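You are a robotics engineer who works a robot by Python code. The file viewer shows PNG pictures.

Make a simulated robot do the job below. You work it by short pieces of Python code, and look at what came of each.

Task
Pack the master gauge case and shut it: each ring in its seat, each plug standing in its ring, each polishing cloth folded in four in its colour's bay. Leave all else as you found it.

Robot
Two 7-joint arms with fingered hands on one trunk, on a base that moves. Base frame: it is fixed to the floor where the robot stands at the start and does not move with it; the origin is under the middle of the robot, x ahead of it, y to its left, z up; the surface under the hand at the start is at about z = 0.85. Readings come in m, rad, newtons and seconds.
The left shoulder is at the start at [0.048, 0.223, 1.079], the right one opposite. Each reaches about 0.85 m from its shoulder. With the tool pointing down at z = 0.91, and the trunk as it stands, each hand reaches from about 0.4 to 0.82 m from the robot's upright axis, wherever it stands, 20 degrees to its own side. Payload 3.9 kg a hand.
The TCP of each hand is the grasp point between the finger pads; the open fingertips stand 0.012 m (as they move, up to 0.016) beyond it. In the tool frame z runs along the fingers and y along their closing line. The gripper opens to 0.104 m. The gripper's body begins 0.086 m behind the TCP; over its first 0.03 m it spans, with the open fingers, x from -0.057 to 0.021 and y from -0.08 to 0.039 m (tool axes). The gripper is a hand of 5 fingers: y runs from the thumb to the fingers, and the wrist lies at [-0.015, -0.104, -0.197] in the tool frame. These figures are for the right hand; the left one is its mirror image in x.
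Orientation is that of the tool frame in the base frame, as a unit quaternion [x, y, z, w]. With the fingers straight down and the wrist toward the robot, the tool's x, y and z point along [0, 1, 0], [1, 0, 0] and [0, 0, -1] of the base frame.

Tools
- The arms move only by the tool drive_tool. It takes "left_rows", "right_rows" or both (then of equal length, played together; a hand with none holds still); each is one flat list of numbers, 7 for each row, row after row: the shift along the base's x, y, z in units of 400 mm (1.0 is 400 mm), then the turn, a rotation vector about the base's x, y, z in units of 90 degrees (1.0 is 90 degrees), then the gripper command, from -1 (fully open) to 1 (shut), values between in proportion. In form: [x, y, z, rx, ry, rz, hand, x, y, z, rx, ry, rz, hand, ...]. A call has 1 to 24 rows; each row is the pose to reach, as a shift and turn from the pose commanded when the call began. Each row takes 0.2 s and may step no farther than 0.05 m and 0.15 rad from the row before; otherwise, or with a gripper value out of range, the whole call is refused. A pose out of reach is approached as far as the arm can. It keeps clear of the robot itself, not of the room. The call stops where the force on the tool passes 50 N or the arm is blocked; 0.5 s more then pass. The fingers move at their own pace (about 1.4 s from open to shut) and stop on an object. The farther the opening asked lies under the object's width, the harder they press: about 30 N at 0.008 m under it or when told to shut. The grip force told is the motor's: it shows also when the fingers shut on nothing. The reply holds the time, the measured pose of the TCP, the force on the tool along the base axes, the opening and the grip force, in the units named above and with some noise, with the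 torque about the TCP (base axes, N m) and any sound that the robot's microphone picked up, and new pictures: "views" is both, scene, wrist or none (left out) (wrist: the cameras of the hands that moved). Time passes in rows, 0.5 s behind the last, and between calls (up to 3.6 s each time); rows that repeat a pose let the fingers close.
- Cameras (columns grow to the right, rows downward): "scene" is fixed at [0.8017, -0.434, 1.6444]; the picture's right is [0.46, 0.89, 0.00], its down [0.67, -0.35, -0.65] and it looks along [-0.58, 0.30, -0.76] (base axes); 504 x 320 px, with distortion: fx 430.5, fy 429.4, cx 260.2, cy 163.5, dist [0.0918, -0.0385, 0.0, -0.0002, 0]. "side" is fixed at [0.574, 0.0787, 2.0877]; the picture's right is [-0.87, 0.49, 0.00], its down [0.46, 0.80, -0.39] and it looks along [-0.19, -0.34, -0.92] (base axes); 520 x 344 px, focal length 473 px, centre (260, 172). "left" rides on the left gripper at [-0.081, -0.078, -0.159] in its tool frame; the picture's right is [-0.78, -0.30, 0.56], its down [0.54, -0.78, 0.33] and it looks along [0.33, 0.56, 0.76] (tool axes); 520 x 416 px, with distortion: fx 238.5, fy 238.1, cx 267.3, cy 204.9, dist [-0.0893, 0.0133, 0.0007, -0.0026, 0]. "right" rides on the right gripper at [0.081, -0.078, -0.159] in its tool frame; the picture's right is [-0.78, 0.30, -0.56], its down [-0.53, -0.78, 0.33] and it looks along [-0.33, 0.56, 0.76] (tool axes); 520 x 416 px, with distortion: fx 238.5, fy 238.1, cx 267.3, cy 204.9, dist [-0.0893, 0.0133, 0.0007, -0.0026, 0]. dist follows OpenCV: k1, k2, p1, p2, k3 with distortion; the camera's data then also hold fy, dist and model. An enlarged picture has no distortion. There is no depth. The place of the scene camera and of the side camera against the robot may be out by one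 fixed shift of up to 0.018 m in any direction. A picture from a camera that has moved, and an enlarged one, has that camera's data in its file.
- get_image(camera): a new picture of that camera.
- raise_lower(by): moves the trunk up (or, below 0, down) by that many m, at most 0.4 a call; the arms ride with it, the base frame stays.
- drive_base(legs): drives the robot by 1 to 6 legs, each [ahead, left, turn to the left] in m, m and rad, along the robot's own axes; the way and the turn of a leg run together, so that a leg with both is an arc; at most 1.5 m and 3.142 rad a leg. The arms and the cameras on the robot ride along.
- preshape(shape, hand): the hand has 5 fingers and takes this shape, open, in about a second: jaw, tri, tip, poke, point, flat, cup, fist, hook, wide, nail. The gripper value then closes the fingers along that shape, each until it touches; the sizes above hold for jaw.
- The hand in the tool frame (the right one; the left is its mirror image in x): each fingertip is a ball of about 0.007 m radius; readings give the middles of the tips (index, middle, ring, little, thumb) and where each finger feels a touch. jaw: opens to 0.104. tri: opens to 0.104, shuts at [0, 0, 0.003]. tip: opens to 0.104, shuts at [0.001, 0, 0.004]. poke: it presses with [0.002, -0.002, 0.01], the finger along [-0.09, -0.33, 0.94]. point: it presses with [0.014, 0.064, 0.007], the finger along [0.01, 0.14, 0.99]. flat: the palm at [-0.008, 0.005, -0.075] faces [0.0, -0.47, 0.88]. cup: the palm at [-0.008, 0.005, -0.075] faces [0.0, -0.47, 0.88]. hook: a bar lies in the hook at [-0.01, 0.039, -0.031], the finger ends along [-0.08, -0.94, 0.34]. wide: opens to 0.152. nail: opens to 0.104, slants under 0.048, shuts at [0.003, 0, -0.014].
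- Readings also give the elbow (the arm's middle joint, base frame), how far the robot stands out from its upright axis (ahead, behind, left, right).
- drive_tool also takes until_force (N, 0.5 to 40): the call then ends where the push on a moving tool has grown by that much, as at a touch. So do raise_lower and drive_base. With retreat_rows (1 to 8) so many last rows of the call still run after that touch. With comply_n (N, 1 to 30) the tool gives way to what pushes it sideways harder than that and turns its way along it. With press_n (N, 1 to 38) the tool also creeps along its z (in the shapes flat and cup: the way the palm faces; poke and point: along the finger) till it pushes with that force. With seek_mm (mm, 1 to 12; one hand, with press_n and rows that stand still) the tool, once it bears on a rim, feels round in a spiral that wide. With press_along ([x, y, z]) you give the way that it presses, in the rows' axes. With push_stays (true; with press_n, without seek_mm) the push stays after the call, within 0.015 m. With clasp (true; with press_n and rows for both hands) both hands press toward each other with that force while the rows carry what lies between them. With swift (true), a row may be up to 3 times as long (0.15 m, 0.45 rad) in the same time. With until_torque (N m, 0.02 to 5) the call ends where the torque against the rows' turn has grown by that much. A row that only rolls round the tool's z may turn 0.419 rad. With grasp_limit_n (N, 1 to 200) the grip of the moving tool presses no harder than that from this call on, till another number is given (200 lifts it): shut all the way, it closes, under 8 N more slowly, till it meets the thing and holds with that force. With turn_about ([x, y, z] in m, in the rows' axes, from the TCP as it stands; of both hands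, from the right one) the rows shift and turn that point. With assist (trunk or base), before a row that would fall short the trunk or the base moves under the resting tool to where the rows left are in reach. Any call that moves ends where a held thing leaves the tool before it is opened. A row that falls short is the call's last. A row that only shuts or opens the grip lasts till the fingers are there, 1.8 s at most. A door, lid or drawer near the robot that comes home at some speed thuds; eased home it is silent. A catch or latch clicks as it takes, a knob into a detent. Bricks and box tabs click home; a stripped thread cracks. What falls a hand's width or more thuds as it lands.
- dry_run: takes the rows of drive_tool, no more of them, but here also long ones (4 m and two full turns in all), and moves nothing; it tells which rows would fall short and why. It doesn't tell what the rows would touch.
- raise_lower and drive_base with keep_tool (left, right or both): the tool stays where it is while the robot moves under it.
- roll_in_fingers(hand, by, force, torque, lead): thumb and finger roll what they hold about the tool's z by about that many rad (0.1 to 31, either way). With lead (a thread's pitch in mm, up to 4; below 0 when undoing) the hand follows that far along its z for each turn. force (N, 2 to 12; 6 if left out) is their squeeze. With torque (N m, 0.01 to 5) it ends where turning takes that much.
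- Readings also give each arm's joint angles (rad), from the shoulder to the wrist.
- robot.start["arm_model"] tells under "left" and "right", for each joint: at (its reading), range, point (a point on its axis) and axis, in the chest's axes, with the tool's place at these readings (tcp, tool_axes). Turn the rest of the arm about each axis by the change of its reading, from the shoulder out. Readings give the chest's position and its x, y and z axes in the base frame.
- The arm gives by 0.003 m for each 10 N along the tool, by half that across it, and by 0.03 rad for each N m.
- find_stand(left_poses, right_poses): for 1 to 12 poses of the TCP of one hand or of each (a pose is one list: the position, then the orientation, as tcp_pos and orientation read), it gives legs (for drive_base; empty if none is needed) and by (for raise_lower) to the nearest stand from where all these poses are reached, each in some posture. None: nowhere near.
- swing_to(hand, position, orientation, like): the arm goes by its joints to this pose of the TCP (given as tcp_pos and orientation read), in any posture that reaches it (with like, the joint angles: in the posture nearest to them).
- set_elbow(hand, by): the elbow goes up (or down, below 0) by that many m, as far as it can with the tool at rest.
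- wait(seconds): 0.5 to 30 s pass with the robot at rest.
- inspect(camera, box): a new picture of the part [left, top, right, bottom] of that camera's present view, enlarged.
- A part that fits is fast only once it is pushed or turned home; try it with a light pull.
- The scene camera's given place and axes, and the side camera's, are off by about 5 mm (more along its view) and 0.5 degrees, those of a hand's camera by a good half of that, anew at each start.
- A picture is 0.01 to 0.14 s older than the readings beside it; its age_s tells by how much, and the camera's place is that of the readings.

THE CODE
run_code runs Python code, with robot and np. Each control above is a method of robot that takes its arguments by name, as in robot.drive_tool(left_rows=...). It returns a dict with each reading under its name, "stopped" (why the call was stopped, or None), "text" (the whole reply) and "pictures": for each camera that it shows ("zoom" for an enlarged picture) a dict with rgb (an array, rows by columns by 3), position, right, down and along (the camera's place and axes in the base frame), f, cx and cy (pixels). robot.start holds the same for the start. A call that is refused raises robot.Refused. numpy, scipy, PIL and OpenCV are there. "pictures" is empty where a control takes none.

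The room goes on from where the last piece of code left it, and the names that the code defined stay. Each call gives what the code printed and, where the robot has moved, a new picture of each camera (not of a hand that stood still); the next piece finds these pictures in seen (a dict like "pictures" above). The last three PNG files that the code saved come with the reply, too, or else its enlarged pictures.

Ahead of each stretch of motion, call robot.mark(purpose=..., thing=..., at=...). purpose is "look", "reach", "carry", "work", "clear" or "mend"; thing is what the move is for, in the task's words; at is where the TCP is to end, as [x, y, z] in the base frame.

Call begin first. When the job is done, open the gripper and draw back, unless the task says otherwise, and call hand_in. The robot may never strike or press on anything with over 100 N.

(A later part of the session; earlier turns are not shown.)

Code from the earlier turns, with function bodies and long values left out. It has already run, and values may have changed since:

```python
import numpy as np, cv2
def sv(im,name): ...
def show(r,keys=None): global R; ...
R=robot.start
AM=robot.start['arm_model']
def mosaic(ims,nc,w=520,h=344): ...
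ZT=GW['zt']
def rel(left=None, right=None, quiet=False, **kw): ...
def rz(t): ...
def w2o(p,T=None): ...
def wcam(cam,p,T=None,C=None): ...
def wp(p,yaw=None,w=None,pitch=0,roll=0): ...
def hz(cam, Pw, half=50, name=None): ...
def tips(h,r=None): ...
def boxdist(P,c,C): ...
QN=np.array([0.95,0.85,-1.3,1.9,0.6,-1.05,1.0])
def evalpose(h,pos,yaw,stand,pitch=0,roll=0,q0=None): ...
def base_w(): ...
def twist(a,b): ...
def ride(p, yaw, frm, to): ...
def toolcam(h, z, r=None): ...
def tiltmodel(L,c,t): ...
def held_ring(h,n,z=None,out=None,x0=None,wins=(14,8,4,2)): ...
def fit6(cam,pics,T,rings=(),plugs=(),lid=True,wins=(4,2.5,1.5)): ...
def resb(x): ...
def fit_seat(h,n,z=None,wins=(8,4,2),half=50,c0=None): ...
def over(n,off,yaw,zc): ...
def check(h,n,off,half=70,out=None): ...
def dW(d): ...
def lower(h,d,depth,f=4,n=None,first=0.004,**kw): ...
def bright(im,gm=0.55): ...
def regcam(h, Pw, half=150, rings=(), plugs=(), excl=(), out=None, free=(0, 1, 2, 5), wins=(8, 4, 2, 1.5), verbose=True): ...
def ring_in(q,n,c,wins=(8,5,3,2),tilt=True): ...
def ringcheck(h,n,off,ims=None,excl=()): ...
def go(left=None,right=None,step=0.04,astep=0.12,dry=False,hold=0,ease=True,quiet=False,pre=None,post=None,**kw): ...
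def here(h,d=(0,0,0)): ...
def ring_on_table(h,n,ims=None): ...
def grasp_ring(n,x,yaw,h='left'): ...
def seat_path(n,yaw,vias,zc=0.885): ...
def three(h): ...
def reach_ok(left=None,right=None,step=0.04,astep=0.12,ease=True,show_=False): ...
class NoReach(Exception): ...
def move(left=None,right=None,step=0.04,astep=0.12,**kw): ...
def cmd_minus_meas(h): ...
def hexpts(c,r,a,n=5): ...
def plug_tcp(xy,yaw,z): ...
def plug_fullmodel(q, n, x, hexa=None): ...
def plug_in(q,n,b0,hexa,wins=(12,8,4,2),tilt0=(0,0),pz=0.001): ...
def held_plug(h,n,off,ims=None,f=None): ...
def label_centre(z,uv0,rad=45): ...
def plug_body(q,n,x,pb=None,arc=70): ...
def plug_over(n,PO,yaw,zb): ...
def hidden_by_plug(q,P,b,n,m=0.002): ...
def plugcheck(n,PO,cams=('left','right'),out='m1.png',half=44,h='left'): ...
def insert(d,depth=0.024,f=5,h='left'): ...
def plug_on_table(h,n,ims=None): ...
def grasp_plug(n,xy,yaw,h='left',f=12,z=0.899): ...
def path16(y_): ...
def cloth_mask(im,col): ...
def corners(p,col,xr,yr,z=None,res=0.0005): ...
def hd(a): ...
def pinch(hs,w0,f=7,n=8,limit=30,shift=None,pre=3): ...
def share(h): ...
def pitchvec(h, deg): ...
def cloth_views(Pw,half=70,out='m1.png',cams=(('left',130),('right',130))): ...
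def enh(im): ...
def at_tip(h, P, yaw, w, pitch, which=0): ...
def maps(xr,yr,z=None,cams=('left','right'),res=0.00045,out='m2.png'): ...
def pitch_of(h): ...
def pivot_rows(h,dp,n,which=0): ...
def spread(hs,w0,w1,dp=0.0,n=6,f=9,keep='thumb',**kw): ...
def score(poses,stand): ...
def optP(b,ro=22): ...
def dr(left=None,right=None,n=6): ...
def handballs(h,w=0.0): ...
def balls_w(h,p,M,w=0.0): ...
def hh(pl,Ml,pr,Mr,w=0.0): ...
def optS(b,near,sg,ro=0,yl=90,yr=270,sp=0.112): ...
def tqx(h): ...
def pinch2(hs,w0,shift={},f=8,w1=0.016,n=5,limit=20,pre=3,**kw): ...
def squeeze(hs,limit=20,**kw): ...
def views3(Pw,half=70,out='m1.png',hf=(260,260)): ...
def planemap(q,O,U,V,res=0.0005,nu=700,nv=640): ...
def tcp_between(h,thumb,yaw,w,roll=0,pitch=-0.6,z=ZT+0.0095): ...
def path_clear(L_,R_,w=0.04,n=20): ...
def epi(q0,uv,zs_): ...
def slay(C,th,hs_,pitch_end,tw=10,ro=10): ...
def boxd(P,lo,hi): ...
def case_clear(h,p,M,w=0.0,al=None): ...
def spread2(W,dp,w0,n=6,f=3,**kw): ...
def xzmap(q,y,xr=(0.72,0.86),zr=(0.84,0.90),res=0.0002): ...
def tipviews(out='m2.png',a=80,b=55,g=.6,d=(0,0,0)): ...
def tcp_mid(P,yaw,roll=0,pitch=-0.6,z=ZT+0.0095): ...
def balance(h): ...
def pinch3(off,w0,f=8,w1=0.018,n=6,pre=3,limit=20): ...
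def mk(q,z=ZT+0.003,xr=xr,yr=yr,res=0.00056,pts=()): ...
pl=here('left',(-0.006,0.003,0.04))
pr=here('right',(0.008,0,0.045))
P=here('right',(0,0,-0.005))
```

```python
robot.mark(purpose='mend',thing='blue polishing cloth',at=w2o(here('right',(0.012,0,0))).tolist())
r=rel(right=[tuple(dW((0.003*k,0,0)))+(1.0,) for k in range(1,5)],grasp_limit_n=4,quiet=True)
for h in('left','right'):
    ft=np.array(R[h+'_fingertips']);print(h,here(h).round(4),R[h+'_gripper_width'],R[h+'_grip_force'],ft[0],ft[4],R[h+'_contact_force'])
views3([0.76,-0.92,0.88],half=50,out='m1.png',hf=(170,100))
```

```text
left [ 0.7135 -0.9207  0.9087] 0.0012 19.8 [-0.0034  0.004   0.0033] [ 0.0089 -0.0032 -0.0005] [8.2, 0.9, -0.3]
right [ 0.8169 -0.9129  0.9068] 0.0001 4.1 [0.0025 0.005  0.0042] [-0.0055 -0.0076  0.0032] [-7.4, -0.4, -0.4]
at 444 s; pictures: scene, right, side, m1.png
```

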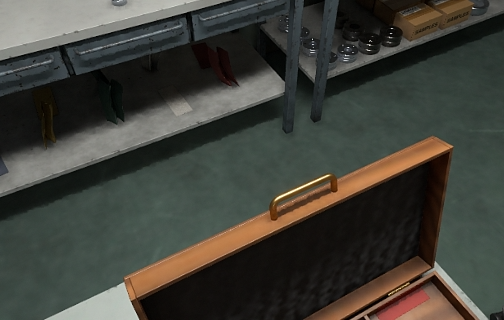

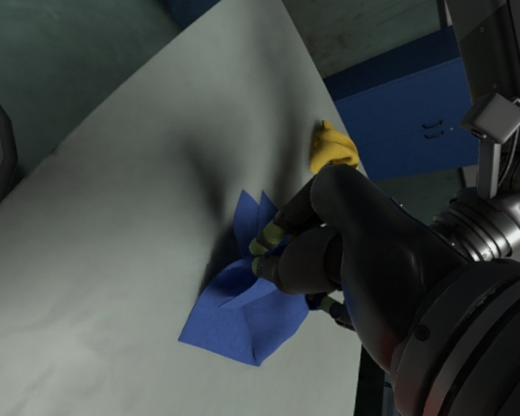

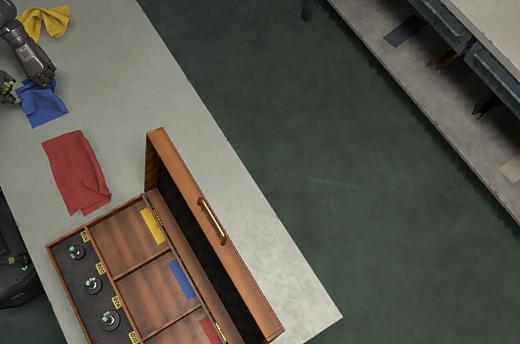

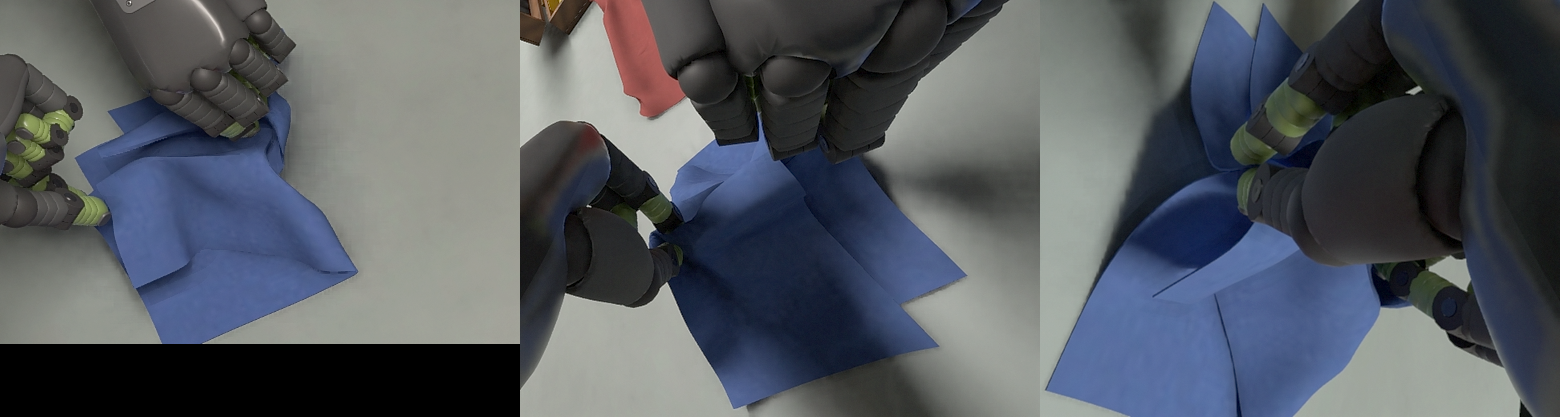

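```python
P=here('right',(-0.005,0,-0.005))
sv(mosaic([cv2.resize(enh(bright(hz('right',P,55)['rgb'],.7)),(780,624)),cv2.resize(enh(bright(hz('side',P,30)['rgb'],.7)),(780,516))],2,w=780,h=624),'m1.png')
```

```text
at 444 s; pictures: m1.png
```

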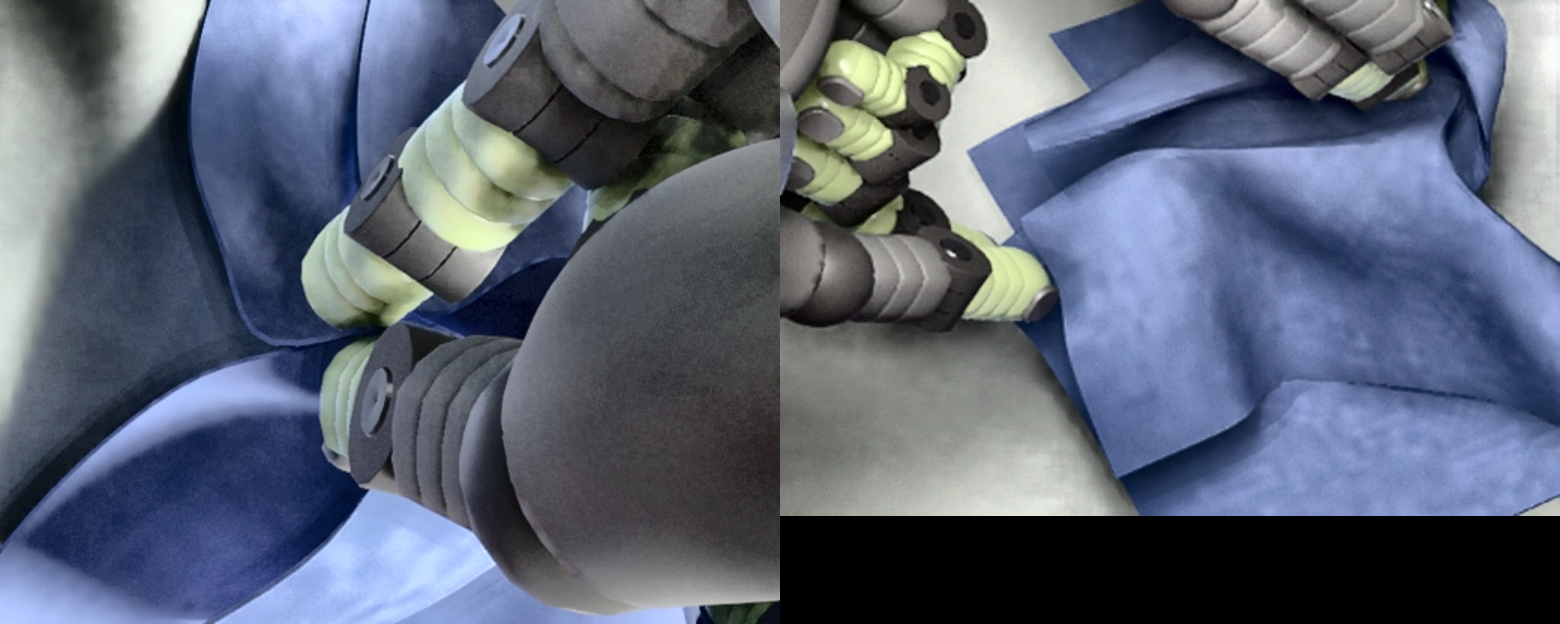

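```python
robot.mark(purpose='work',thing='blue polishing cloth',at=w2o(here('right',(-0.004,0,0.10))).tolist())
r=rel(right=[tuple(dW((-0.002*k,0,0)))+(1.0,) for k in (1,2,2)],grasp_limit_n=15,quiet=True)
def gs():
    for h in('left','right'):
        ft=np.array(R[h+'_fingertips']);print(h,here(h).round(4),'w',R[h+'_gripper_width'],'g',R[h+'_grip_force'],'tips d',(ft[0]-ft[4]).round(4),'F',R[h+'_contact_force'])
gs()
if not r['stopped']:
    pl=here('left',(0.0,0,0.095));pr=here('right',(-0.001,0,0.097))
    r=go(left=[wp(pl,90,None,-.6,8)],right=[wp(pr,268,None,-.6,-20)],step=0.012,quiet=True);gs()
views3([0.76,-0.92,0.94],half=55,out='m1.png',hf=(170,170))
```

```text
left [ 0.7124 -0.9201  0.908 ] w 0.0012 g 19.8 tips d [-0.0123  0.0072  0.0038] F [4.3, 0.2, -0.5]
right [ 0.8152 -0.9109  0.9057] w 0.0001 g 14.8 tips d [0.01   0.0111 0.0017] F [-4.9, -0.3, 0.1]
left [ 0.7106 -0.9204  1.0029] w 0.0013 g 19.6 tips d [-0.0123  0.0072  0.0038] F [4.4, 0.0, -0.5]
right [ 0.8143 -0.9128  1.0012] w 0.0001 g 15.4 tips d [0.01   0.0111 0.0017] F [-4.7, -0.5, 0.1]
at 448 s; pictures: scene, right, left, side, m1.png
```

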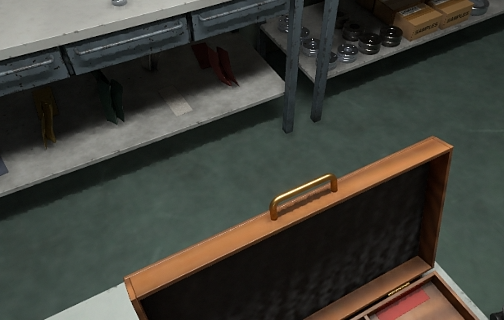

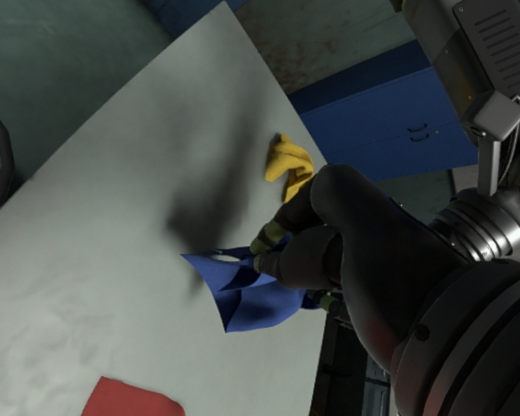

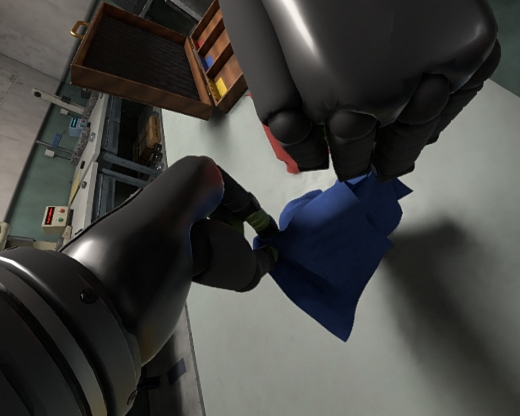

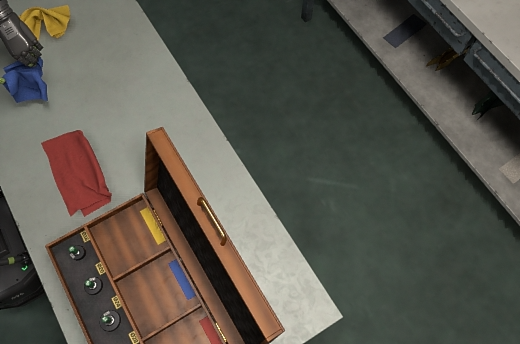

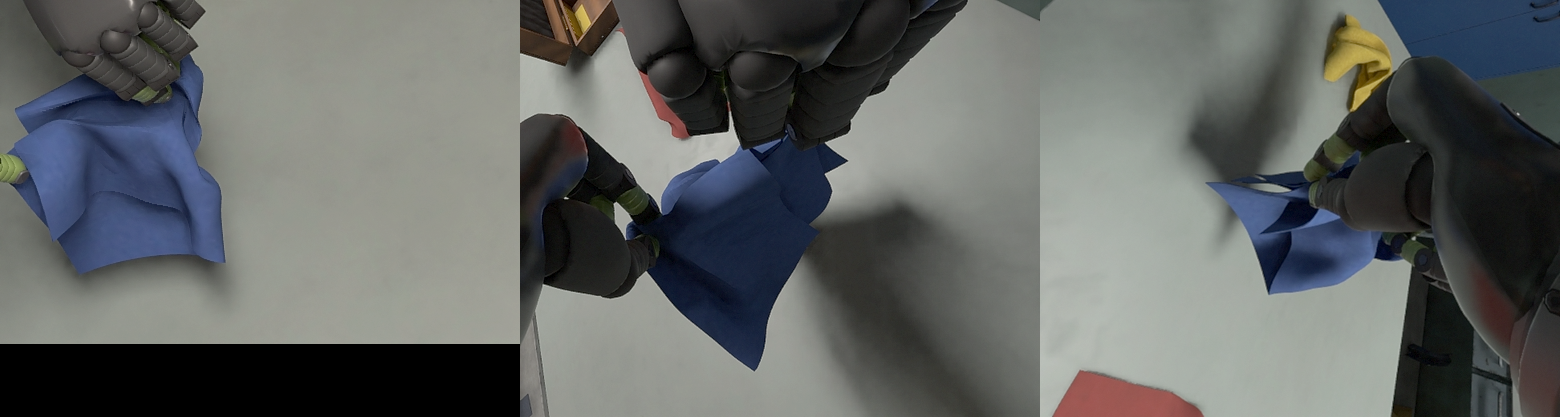

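```python
pl=here('left');pr=here('right')
def both(dy,z,dx=0.0): return np.array([pl[0]+0.003+dx,pl[1]+dy,z]),np.array([pr[0]-0.002+dx,pr[1]+dy,z])
W_=[both(-0.05,1.012,0.01),both(-0.085,0.995,0.02),both(-0.045,0.975,0.02),both(0.05,0.885,0.02),both(0.06,0.876,0.02)]
robot.mark(purpose='mend',thing='blue polishing cloth',at=w2o(W_[-1][1]).tolist())
r=move(left=[wp(a,90,None,-.6,8) for a,b in W_],right=[wp(b,268,None,-.6,-20) for a,b in W_],step=0.018,quiet=True);gs()
views3([0.78,-0.92,0.86],half=60,out='m1.png',hf=(200,200))
```

```text
left [ 0.7332 -0.8617  0.8758] w 0.0013 g 20.4 tips d [-0.0123  0.0072  0.0038] F [1.1, 0.3, 1.5]
right [ 0.8328 -0.8519  0.8761] w 0.0001 g 15.1 tips d [0.01   0.0111 0.0017] F [-1.9, -1.4, -0.1]
at 452 s; pictures: scene, right, left, side, m1.png
```

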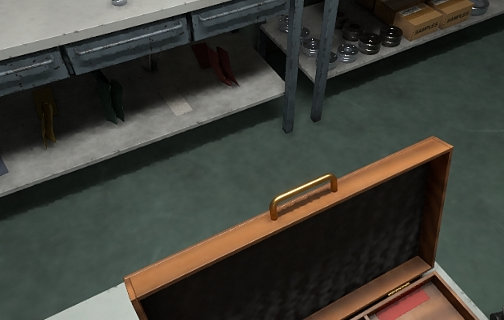

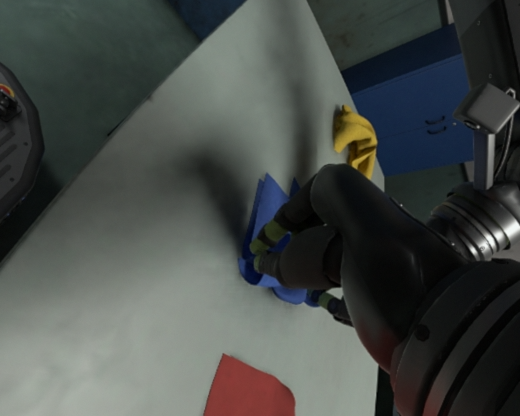

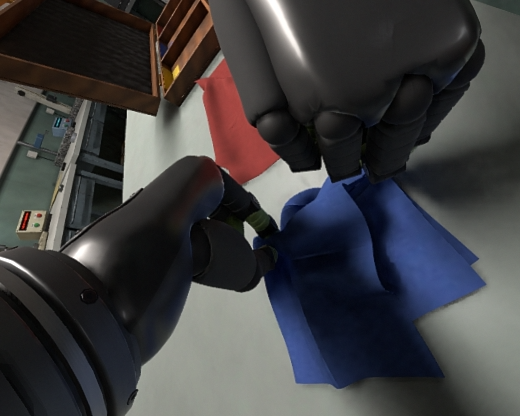

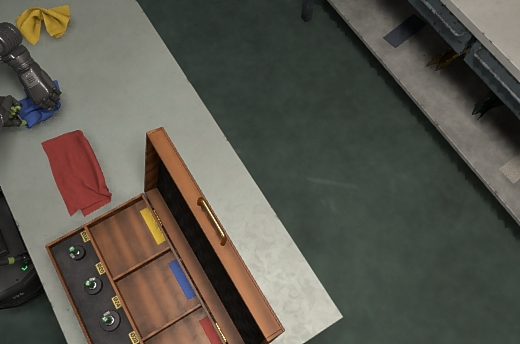

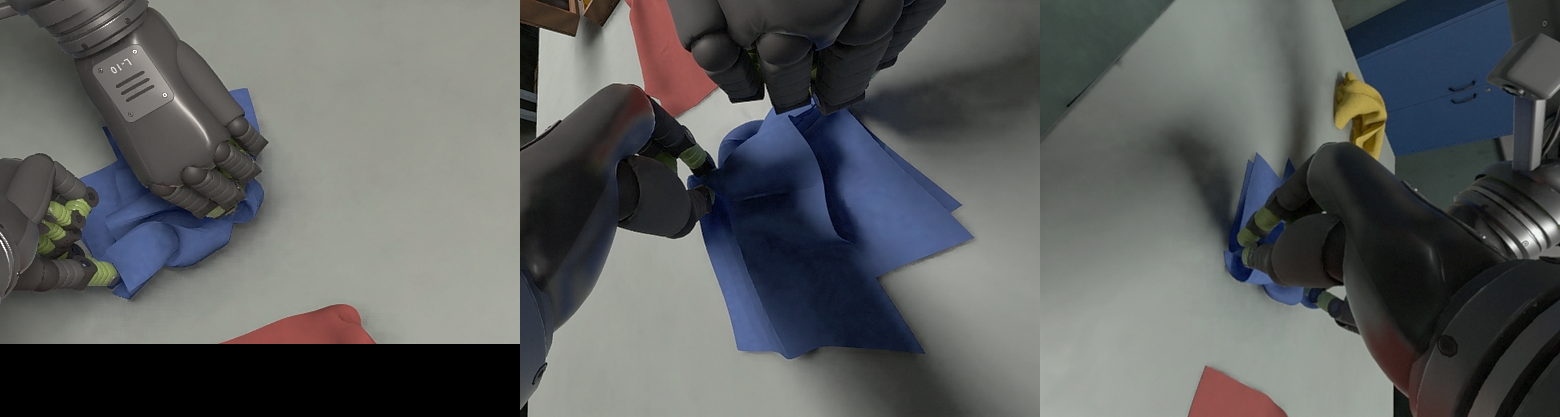

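```python
pl=here('left');pr=here('right')
robot.mark(purpose='clear',thing='blue polishing cloth',at=w2o(pr+[0.03,0.0,0.07]).tolist())
r=go(left=[wp(pl+[0,0,0.004],90,0.02,-.6,8),wp(pl+[0,-0.005,0.03],92,0.035,-.6,8),wp(pl+[-0.01,-0.09,0.08],110,0.04,-.6,0)],right=[wp(pr+[0,0,0.004],268,0.02,-.6,-20),wp(pr+[0.005,0,0.03],268,0.035,-.6,-20),wp(pr+[0.04,0.0,0.08],255,0.04,-.6,-15)],step=0.012,quiet=True,grasp_limit_n=20);gs()
def M3(xr,yr,res=0.0006,cams=('side','left','right'),pts=(),out='m1.png',z=ZT+0.003,half=(60,170,170)):
    c=[np.mean(xr),np.mean(yr),ZT];Q={}
    for cam,hf in zip(('side','left','right'),half):
        if cam in cams: Q[cam]=wcam(cam,hz(cam,c,hf))
    sv(np.hstack([mk(Q[k],z,xr,yr,res,pts) for k in Q]),out);return Q
Q=M3((0.66,0.90),(-1.06,-0.78),0.00054)
sv(mosaic([enh(bright(q['rgb'],.7)) for q in Q.values()],3,h=416),'m2.png')
```

```text
left [ 0.7239 -0.9514  0.9558] w 0.0402 g 0.0 tips d [-0.0004  0.056   0.0014] F [-0.1, 0.6, -0.1]
right [ 0.8741 -0.8539  0.9576] w 0.0393 g 0.1 tips d [-0.0004  0.0544  0.002 ] F [-0.6, 0.9, 0.0]
at 455 s; pictures: scene, right, left, side, m1.png, m2.png
```

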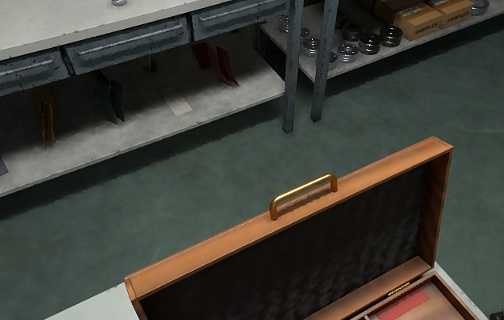

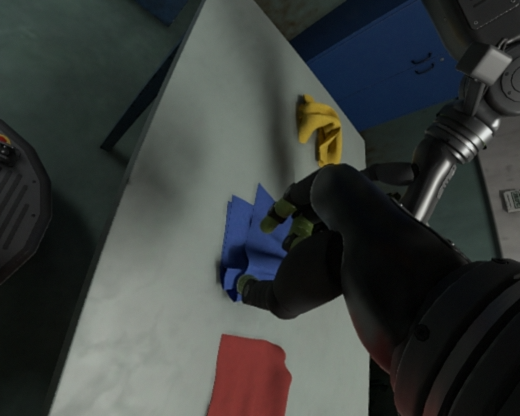

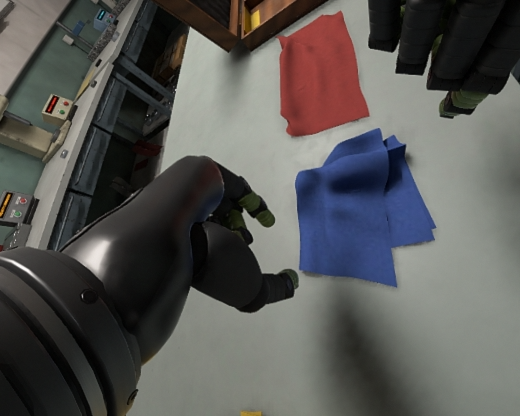

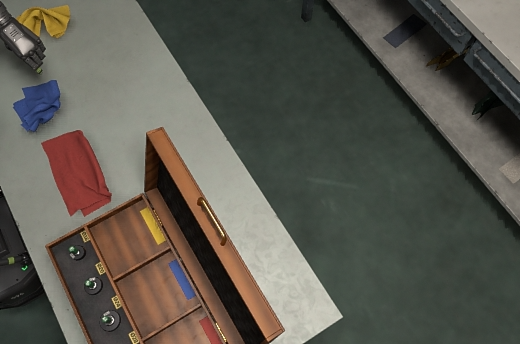

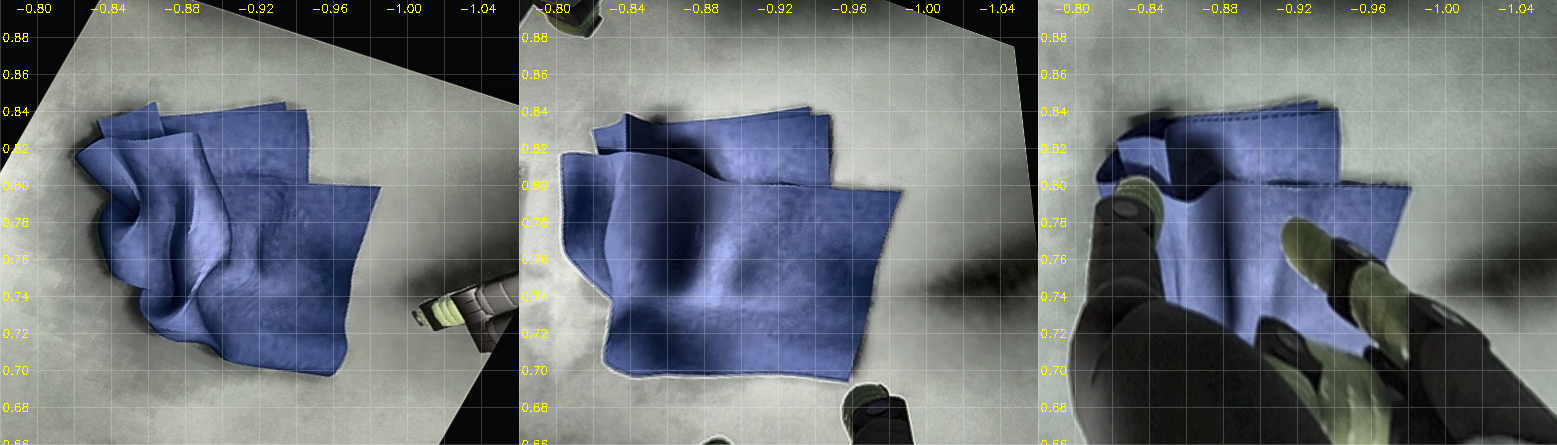

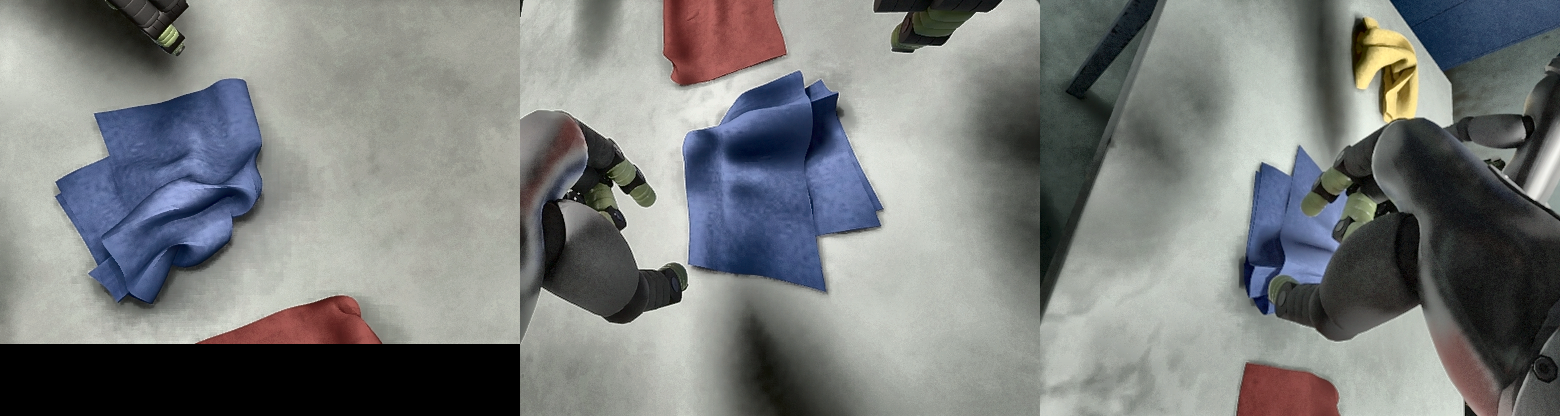

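```python
B=base_w();print(B)
th=np.array([0.785,-0.962]);ix=np.array([0.735,-0.953]);yaw=np.degrees(np.arctan2(*(ix-th)[::-1]))%360;w0=np.linalg.norm(ix-th)-0.0145
p=tcp_mid((th+ix)/2,yaw,10,z=ZT+0.012);print(yaw,w0,p)
print('pinch',evalpose('right',p,yaw,B,-.6,10))
for pos,pi,ro in(([0.78,-0.86,1.22],0,40),([0.78,-0.86,1.22],20,45),([0.75,-0.84,1.22],0,45)):
    print('hang',evalpose('right',pos,180,B,pi,ro))
for pos,yw,ro in(([0.78,-0.95,0.98],180,-60),([0.78,-1.08,1.0],180,-60),([0.78,-0.95,0.98],150,-60),([0.78,-0.95,0.98],210,-60),([0.82,-0.9,0.98],90,60),([0.82,-0.9,0.98],240,-60),([0.82,-0.9,0.98],270,-60)):
    print('left',yw,ro,evalpose('left',pos,yw,B,0,ro))
L_=[wp([0.75,-1.06,0.99],150,0.05,0,-25),wp([0.78,-1.13,1.02],180,0.05,0,-50)]
R_=[wp([0.83,-0.87,0.955],215,w0,-.6,0),wp(p+[0.005,0.02,0.04],yaw+5,w0,-.6,10),wp(p+[0,0,0.004],yaw,w0,-.6,10)]
print(path_clear(L_,R_),reach_ok(L_,R_,show_=True))
```

```text
[ 1.25307272 -0.88591017  3.15509753]
169.79602627826833 0.0363035431835222 [ 0.76006802 -0.95693     0.86496861]
pinch {'q': array([-0.44, -0.07, -2.57,  1.49,  0.18, -1.35, -0.3 ]), 'err': np.float64(0.0001), 'ext': np.float64(0.49), 'self': np.float64(0.052), 'lim': np.float64(0.0), 'elbow': array([ 1.12, -1.08,  0.98])}
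hang {'q': array([-1.15, -0.4 , -2.32,  1.31,  0.39, -2.01, -0.21]), 'err': np.float64(0.0533), 'ext': np.float64(0.524), 'self': np.float64(0.0), 'lim': np.float64(0.0), 'elbow': array([ 0.99, -0.98,  1.16])}
hang {'q': array([-1.09, -0.4 , -2.17,  1.36,  0.64, -2.01, -0.3 ]), 'err': np.float64(0.0203), 'ext': np.float64(0.515), 'self': np.float64(0.0), 'lim': np.float64(0.0), 'elbow': array([ 1.  , -0.98,  1.14])}
hang {'q': array([-1.15, -0.4 , -2.26,  1.28,  0.4 , -2.01, -0.18]), 'err': np.float64(0.0554), 'ext': np.float64(0.529), 'self': np.float64(0.0), 'lim': np.float64(0.0), 'elbow': array([ 0.99, -0.98,  1.16])}
left 180 -60 {'q': array([-1.1 , -0.4 , -1.58,  0.81, -0.1 , -1.95, -0.75]), 'err': np.float64(0.0233), 'ext': np.float64(0.595), 'self': np.float64(0.0), 'lim': np.float64(0.0), 'elbow': array([ 1.  , -0.82,  1.13])}
left 180 -60 {'q': array([-1.15, -0.4 , -1.59,  1.01, -0.15, -1.84, -0.77]), 'err': np.float64(0.1137), 'ext': np.float64(0.571), 'self': np.float64(0.0), 'lim': np.float64(0.0), 'elbow': array([ 0.99, -0.82,  1.15])}
left 150 -60 {'q': array([-1.15, -0.02, -1.5 ,  1.53, -1.13, -2.01,  3.  ]), 'err': np.float64(0.3595), 'ext': np.float64(0.483), 'self': np.float64(0.06), 'lim': np.float64(0.0), 'elbow': array([ 0.95, -0.7 ,  1.13])}
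left 210 -60 {'q': array([-0.47, -0.35, -2.23,  1.29,  0.95, -1.51, -0.  ]), 'err': np.float64(0.0001), 'ext': np.float64(0.527), 'self': np.float64(0.004), 'lim': np.float64(0.05), 'elbow': array([ 1.11, -0.8 ,  1.  ])}
left 90 60 {'q': array([-1.15,  0.12, -1.45,  1.69, -0.21, -2.01,  2.96]), 'err': np.float64(0.0601), 'ext': np.float64(0.449), 'self': np.float64(0.084), 'lim': np.float64(0.0), 'elbow': array([ 0.95, -0.66,  1.13])}
left 240 -60 {'q': array([-0.14,  0.01, -2.31,  1.97,  0.63, -1.15,  0.52]), 'err': np.float64(0.0), 'ext': np.float64(0.383), 'self': np.float64(0.064), 'lim': np.float64(0.26), 'elbow': array([ 1.19, -0.68,  0.94])}
left 270 -60 {'q': array([-0.33,  0.45, -2.25,  2.1 , -0.06, -0.84,  0.72]), 'err': np.float64(0.0), 'ext': np.float64(0.349), 'self': np.float64(0.075), 'lim': np.float64(0.32), 'elbow': array([ 1.14, -0.54,  0.98])}
16 rows: every row is in reach
0.07317674566090451 True
at 455 s; pictures: scene, side
```

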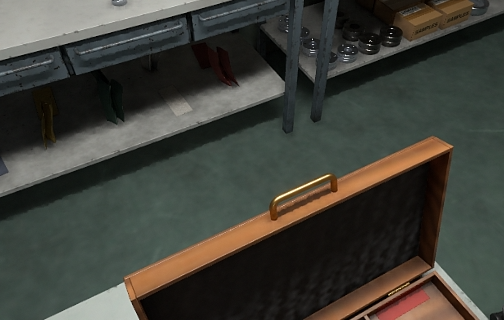

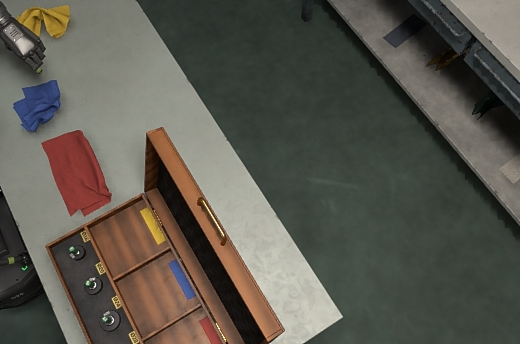

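```python
print(QN,AM['left']['range'])
def Bd():
    b=base_w();return (b[0],b[1],np.degrees(b[2]))
def ev(h,pos,yaw,pitch=0,roll=0,stand=None,q0=None):
    e=evalpose(h,pos,yaw,Bd() if stand is None else stand,pitch,roll,q0);print(h,np.round(pos,3),yaw,pitch,roll,'|',e['q'],'err',e['err'],'ext',e['ext'],'self',e['self'],'lim',e['lim'],e['elbow']);return e
ev('right',p,yaw,-.6,10)
for pos,pi,ro in(([0.78,-0.86,1.22],0,40),([0.78,-0.86,1.22],20,45),([0.75,-0.84,1.22],0,45)): ev('right',pos,180,pi,ro)
for pos,yw,ro in(([0.78,-0.95,0.98],180,-60),([0.78,-1.08,1.0],180,-60),([0.78,-0.95,0.98],150,-60),([0.78,-0.95,0.98],210,-60),([0.78,-0.95,0.98],240,-60),([0.78,-0.95,0.98],120,-60),([0.78,-0.9,0.98],90,60),([0.78,-0.9,0.98],270,-60)):
    ev('left',pos,yw,0,ro)
```

```text
[ 0.95  0.85 -1.3   1.9   0.6  -1.05  1.  ] [[-1.15192, 2.96706], [-0.40143, 2.56563], [-2.56563, 2.56563], [0.03491, 2.51327], [-2.86234, 2.86234], [-2.00713, 2.00713], [-3.00197, 3.00197]]
right [ 0.76  -0.957  0.865] 169.79602627826833 -0.6 10 | [ 0.89  0.13 -1.34  1.45  0.27 -1.36  1.54] err 0.0 ext 0.499 self 0.102 lim 0.53 [ 0.98 -0.65  1.06]
right [ 0.78 -0.86  1.22] 180 0 40 | [ 1.32  0.68 -0.93  2.01  1.13 -1.29  1.47] err 0.0 ext 0.373 self 0.169 lim 0.51 [ 0.98 -0.48  1.21]
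right [ 0.78 -0.86  1.22] 180 20 45 | [ 1.11  0.76 -0.88  2.2   0.74 -1.04  1.48] err 0.0 ext 0.323 self 0.173 lim 0.32 [ 1.01 -0.45  1.17]
right [ 0.75 -0.84  1.22] 180 0 45 | [ 1.27  0.73 -0.9   1.92  1.18 -1.16  1.37] err 0.0 ext 0.395 self 0.173 lim 0.6 [ 0.99 -0.46  1.2 ]
left [ 0.78 -0.95  0.98] 180 0 -60 | [ 0.7   0.84 -1.08  1.84  0.97 -0.35  1.26] err 0.0 ext 0.413 self 0.18 lim 0.67 [ 1.09 -1.35  1.09]
left [ 0.78 -1.08  1.  ] 180 0 -60 | [ 0.35  0.95 -0.51  1.77  1.69 -0.6   0.46] err 0.0001 ext 0.429 self 0.191 lim 0.74 [ 1.17 -1.37  1.08]
left [ 0.78 -0.95  0.98] 150 0 -60 | [ 0.62  0.51 -0.6   1.4   1.74 -1.1   0.07] err 0.0001 ext 0.507 self 0.145 lim 0.91 [ 1.06 -1.26  1.04]
left [ 0.78 -0.95  0.98] 210 0 -60 | [ 0.24  0.51 -0.67  2.08 -0.03 -0.89  1.87] err 0.0 ext 0.354 self 0.142 lim 0.43 [ 1.16 -1.26  0.99]
left [ 0.78 -0.95  0.98] 240 0 -60 | [ 0.43  0.37 -1.05  2.04 -0.53 -1.53  2.44] err 0.0001 ext 0.365 self 0.121 lim 0.48 [ 1.11 -1.22  0.99]
left [ 0.78 -0.95  0.98] 120 0 -60 | [ 0.94  0.22 -0.58  0.74  1.73 -1.69 -0.41] err 0.0001 ext 0.602 self 0.123 lim 0.31 [ 0.98 -1.18  1.09]
left [ 0.78 -0.9   0.98] 90 0 60 | [ 1.19  0.64 -1.73  2.04 -0.06 -0.73  0.17] err 0.0 ext 0.365 self 0.167 lim 0.47 [ 1.   -1.3   1.16]
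left [ 0.78 -0.9   0.98] 270 0 -60 | [ 0.54 -0.09 -1.12  1.58 -0.79 -2.01  2.64] err 0.0001 ext 0.471 self 0.06 lim 0.0 [ 1.07 -1.07  0.99]
at 455 s; pictures: none, as the robot has not moved
```

```python
robot.mark(purpose='mend',thing='blue polishing cloth',at=w2o(p).tolist())
L_=[wp([0.75,-1.05,0.985],150,0.055,0,-25),wp([0.78,-1.12,1.0],180,0.06,0,-55)]
r=move(L_,R_,step=0.025,quiet=True);gs()
print(tips('right')[[0,4]].round(4))
Q=M3((0.66,0.90),(-1.06,-0.78),0.00054,pts=tips('right')[[0,4]])
```

```text
left [ 0.7793 -1.1199  0.9996] w 0.0587 g 0.1 tips d [-0.0013  0.0739  0.0006] F [1.0, 0.0, 0.6]
right [ 0.7613 -0.9565  0.8686] w 0.0367 g 0.1 tips d [-0.0008  0.0522  0.001 ] F [0.7, -0.2, -0.3]
[[ 0.736  -0.9522  0.8645]
 [ 0.7872 -0.962   0.8664]]
at 460 s; pictures: scene, right, left, side, m1.png
```

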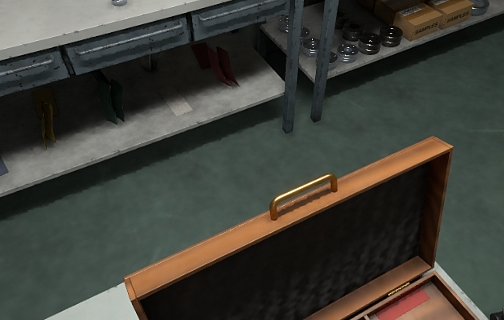

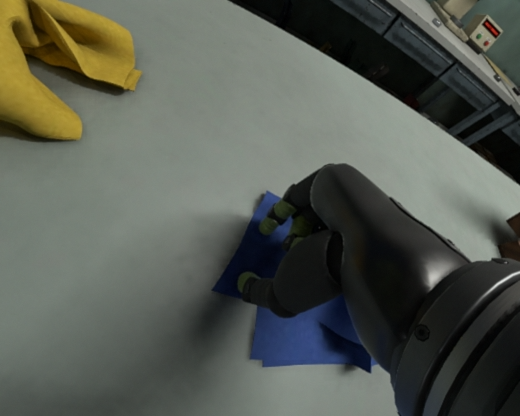

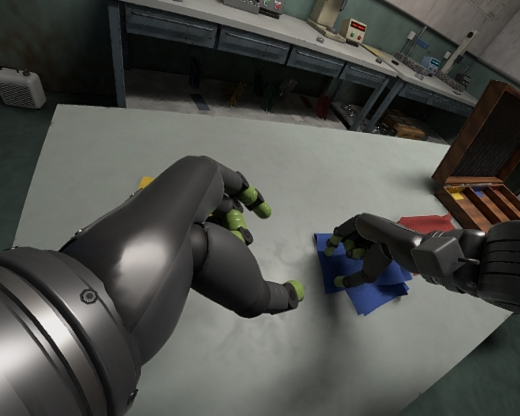

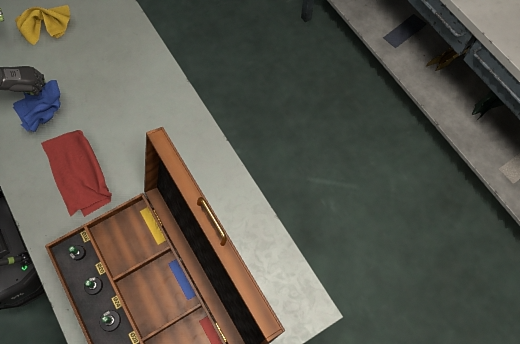

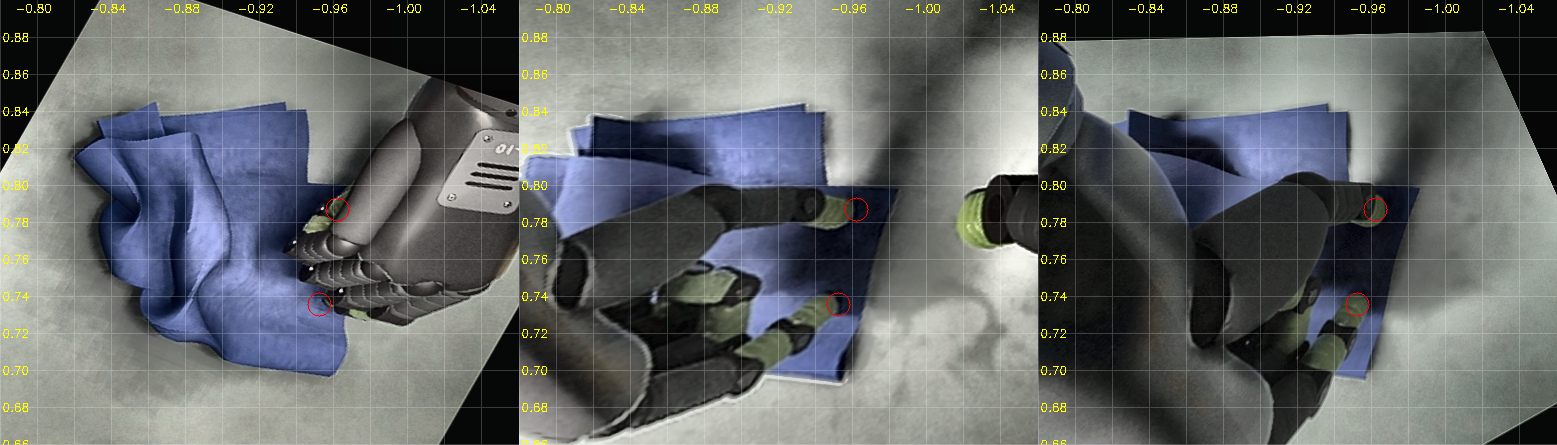

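```python
robot.mark(purpose='work',thing='blue polishing cloth',at=w2o(here('right',(0,0,0.04))).tolist())
r=pinch2(['right'],0.0365,f=8,w1=0.014,n=5,pre=3,press_along=[0,0,-1])
squeeze(['right'],press_along=[0,0,-1])
r=go(right=[wp(here('right',(0.003,0.008,0.045)),172,None,0,14)],step=0.012,quiet=True);gs()
views3(here('right',(0,0.02,-0.02)),half=55,hf=(90,130))
```

```text
right F tool [  2.1  -0.3 -10. ] torque tool [-0.022 -0.056 -0.003] tips z [0.8584 0.8596] [-0.0004, 0.0136, 0.0038] [0.0004, -0.0145, 0.0029] [None, None, None, None, [-0.0059, -0.0173, 0.0115]]
right [ 0.7605 -0.9584  0.8623] -0.53 w 0.013
right F tool [ 0.7  0.4 -3.7] torque tool [ 0.009 -0.022 -0.018] tips z [0.8578 0.8591] [0.0013, 0.0059, 0.0033] [0.0007, -0.0083, 0.0021] None
right [ 0.7605 -0.9584  0.8609] w 0.006 19.9
left [ 0.7796 -1.1198  0.9994] w 0.0587 g 0.0 tips d [-0.0013  0.0739  0.0006] F [0.8, 0.7, -0.8]
right [ 0.7636 -0.9494  0.9044] w 0.0052 g 20.3 tips d [0.0023 0.0121 0.0013] F [30.6, -5.7, -24.3]
at 466 s; pictures: scene, right, side, m1.png
```

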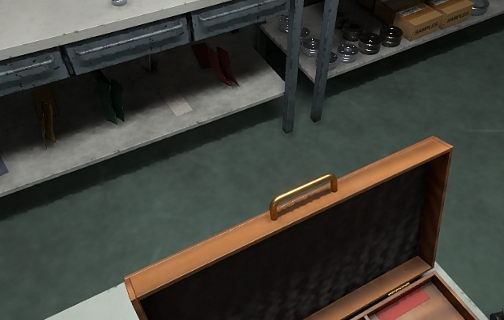

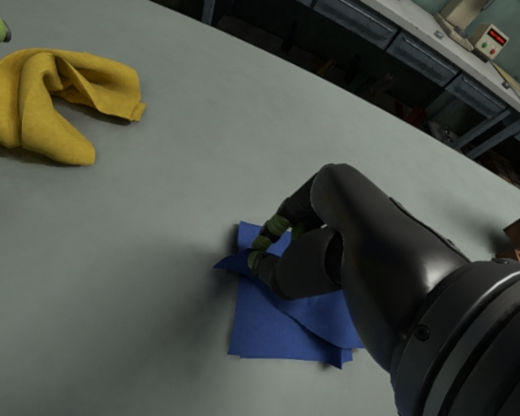

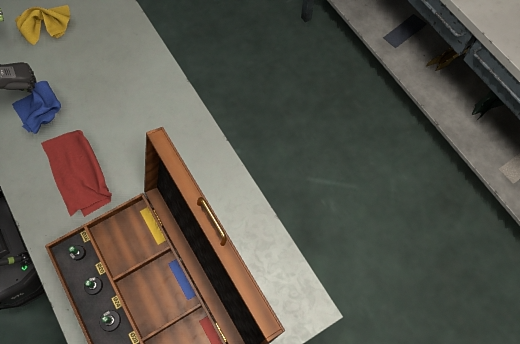

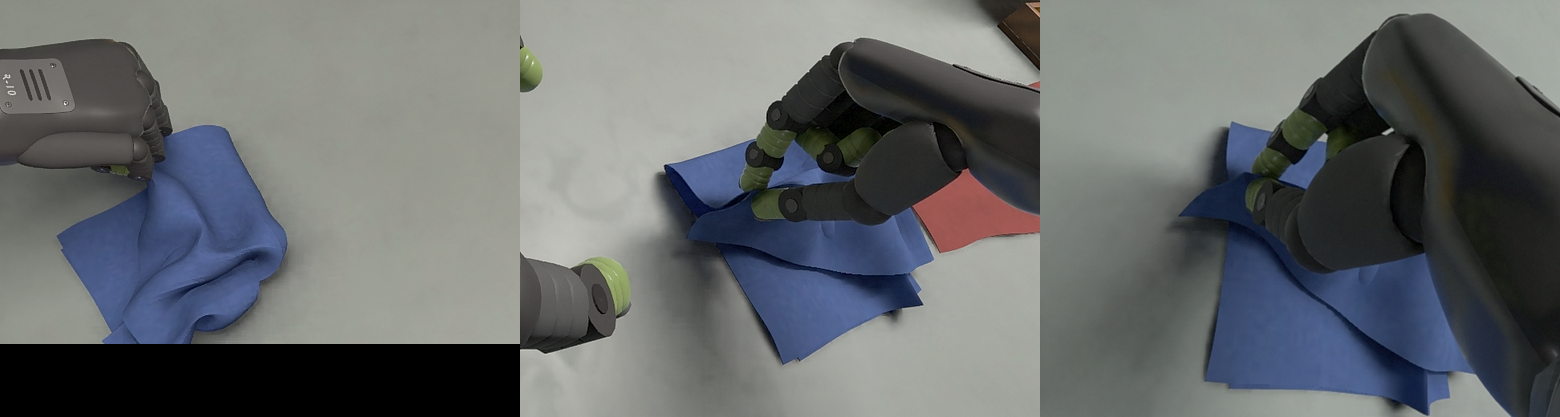

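```python
print(R['text'])
r=show(robot.wait(seconds=0.5));gs();print(R['right_mean force'] if 'right_mean force' in R else [k for k in R if 'mean' in k],R['right_torque'])
```

```text
time: 465.1
left_tcp_pos: [0.8055, -1.1228, 0.9994]
left_orientation: [-0.612, 0.641, 0.32, 0.335]
left_contact_force: [0.8, 0.7, -0.8]
left_torque: [-0.01, 0.01, -0.01]
left_gripper_width: 0.0587
left_grip_force: 0.0
left_shape: tip
left_fingertips: [[-0.0009, 0.0358, 0.0039], [0.0082, -0.0033, -0.0473], [0.0254, -0.0067, -0.0546], [0.0369, -0.0081, -0.0618], [0.0004, -0.0381, 0.0033]]
left_joint angles: [0.394, 1.079, -0.567, 1.761, 1.794, -0.599, 0.375]
left_elbow: [1.181, -1.4145, 1.118]
right_tcp_pos: [0.7962, -0.9519, 0.9044]
right_orientation: [-0.637, 0.761, -0.074, -0.095]
right_contact_force: [30.6, -5.7, -24.3]
right_torque: [0.04, -0.01, 0.13]
right_gripper_width: 0.0052
right_grip_force: 20.3
right_shape: tip
right_fingertips: [[0.0023, 0.0053, 0.003], [-0.0085, -0.002, -0.0583], [-0.0249, -0.0039, -0.0649], [-0.0371, -0.0054, -0.0692], [0.0, -0.0068, 0.0017]]
right_joint angles: [0.695, 0.129, -1.023, 1.621, 0.127, -1.429, 1.281]
right_elbow: [1.0637, -0.6545, 1.0215]
right joints allow a turn about the tool's z of: [1.047, -2.793]
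trunk travel left (down, up): [-0.379, 0.012]
robot x, y, heading: [1.2878, -0.9076, 3.116]
stands out: [0.529, 0.31, 0.585, 0.314]
chest position: [1.3151, -0.9137, 1.2651]
chest axes: [[-0.9995, 0.0303, -0.0019], [-0.0303, -0.9995, -0.0018], [-0.0019, -0.0017, 1.0]]
left [ 0.7796 -1.1198  0.9993] w 0.0587 g 0.1 tips d [-0.0013  0.0739  0.0006] F [-0.1, 0.7, 0.1]
right [ 0.7631 -0.9487  0.9031] w 0.0047 g 20.0 tips d [0.0029 0.0126 0.0002] F [-0.3, 0.5, 0.1]
[0.11, -0.17, -0.21] [-0.04, 0.04, -0.02]
at 467 s; pictures: scene, side
```

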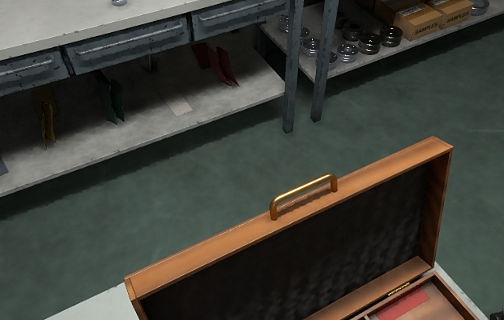

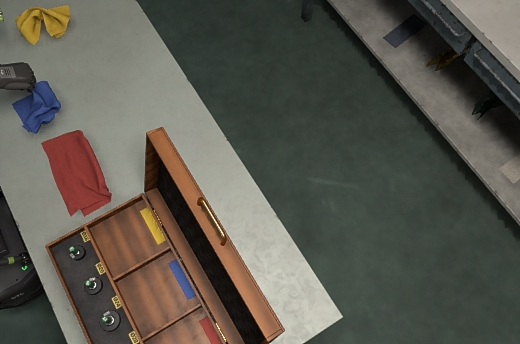

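```python
R_=[wp([0.77,-0.915,1.0],176,None,0,22),wp([0.775,-0.885,1.21],180,None,0,40)]
robot.mark(purpose='mend',thing='blue polishing cloth',at=R_[-1][0].tolist())
r=move(right=R_,step=0.028,quiet=True);gs()
views3([0.775,-0.89,1.05],half=90,hf=(240,200))
```

```text
left [ 0.7795 -1.1197  0.9993] w 0.0587 g 0.1 tips d [-0.0013  0.0739  0.0006] F [-0.4, 0.2, 0.0]
right [ 0.7766 -0.8847  1.2101] w 0.0044 g 20.1 tips d [ 0.0021  0.0111 -0.0001] F [0.1, -0.2, 0.0]
at 471 s; pictures: scene, right, side, m1.png
```

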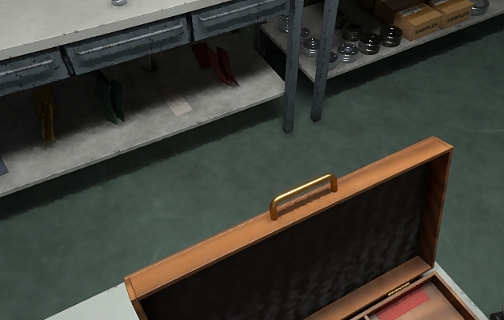

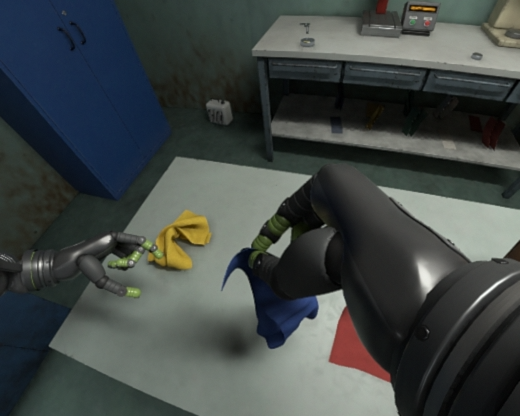

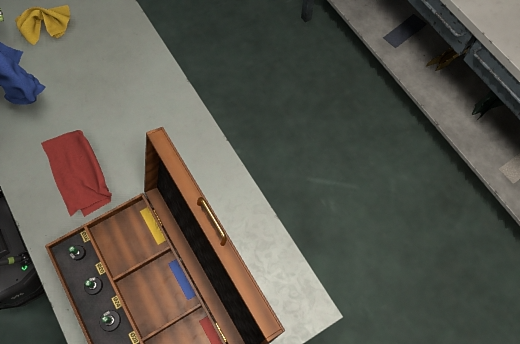

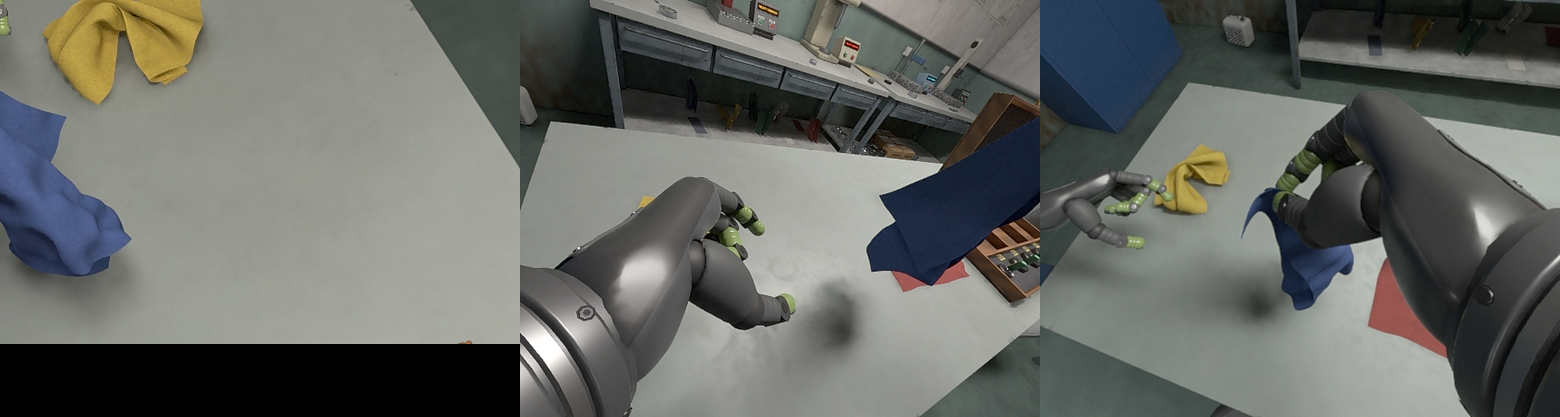

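```python
pL=robot.get_image(camera='left')['pictures']['left']
zl=robot.inspect(camera='left',box=[320,90,520,300])['pictures']['zoom']
zr=robot.inspect(camera='right',box=[205,235,355,355])['pictures']['zoom']
zs=robot.inspect(camera='side',box=[0,25,120,110])['pictures']['zoom']
def big(z,s=1.5,g=.6): return cv2.resize(enh(bright(z['rgb'],g)),None,fx=s,fy=s,interpolation=cv2.INTER_CUBIC)
print([z['rgb'].shape for z in (zl,zr,zs)])
sv(big(zl,2,.5),'m1.png');sv(big(zr,2),'m2.png');sv(big(zs,2,.8),'m3.png')
```

```text
[(417, 520, 3), (417, 520, 3), (344, 520, 3)]
at 473 s; pictures: m1.png, m2.png, m3.png
```

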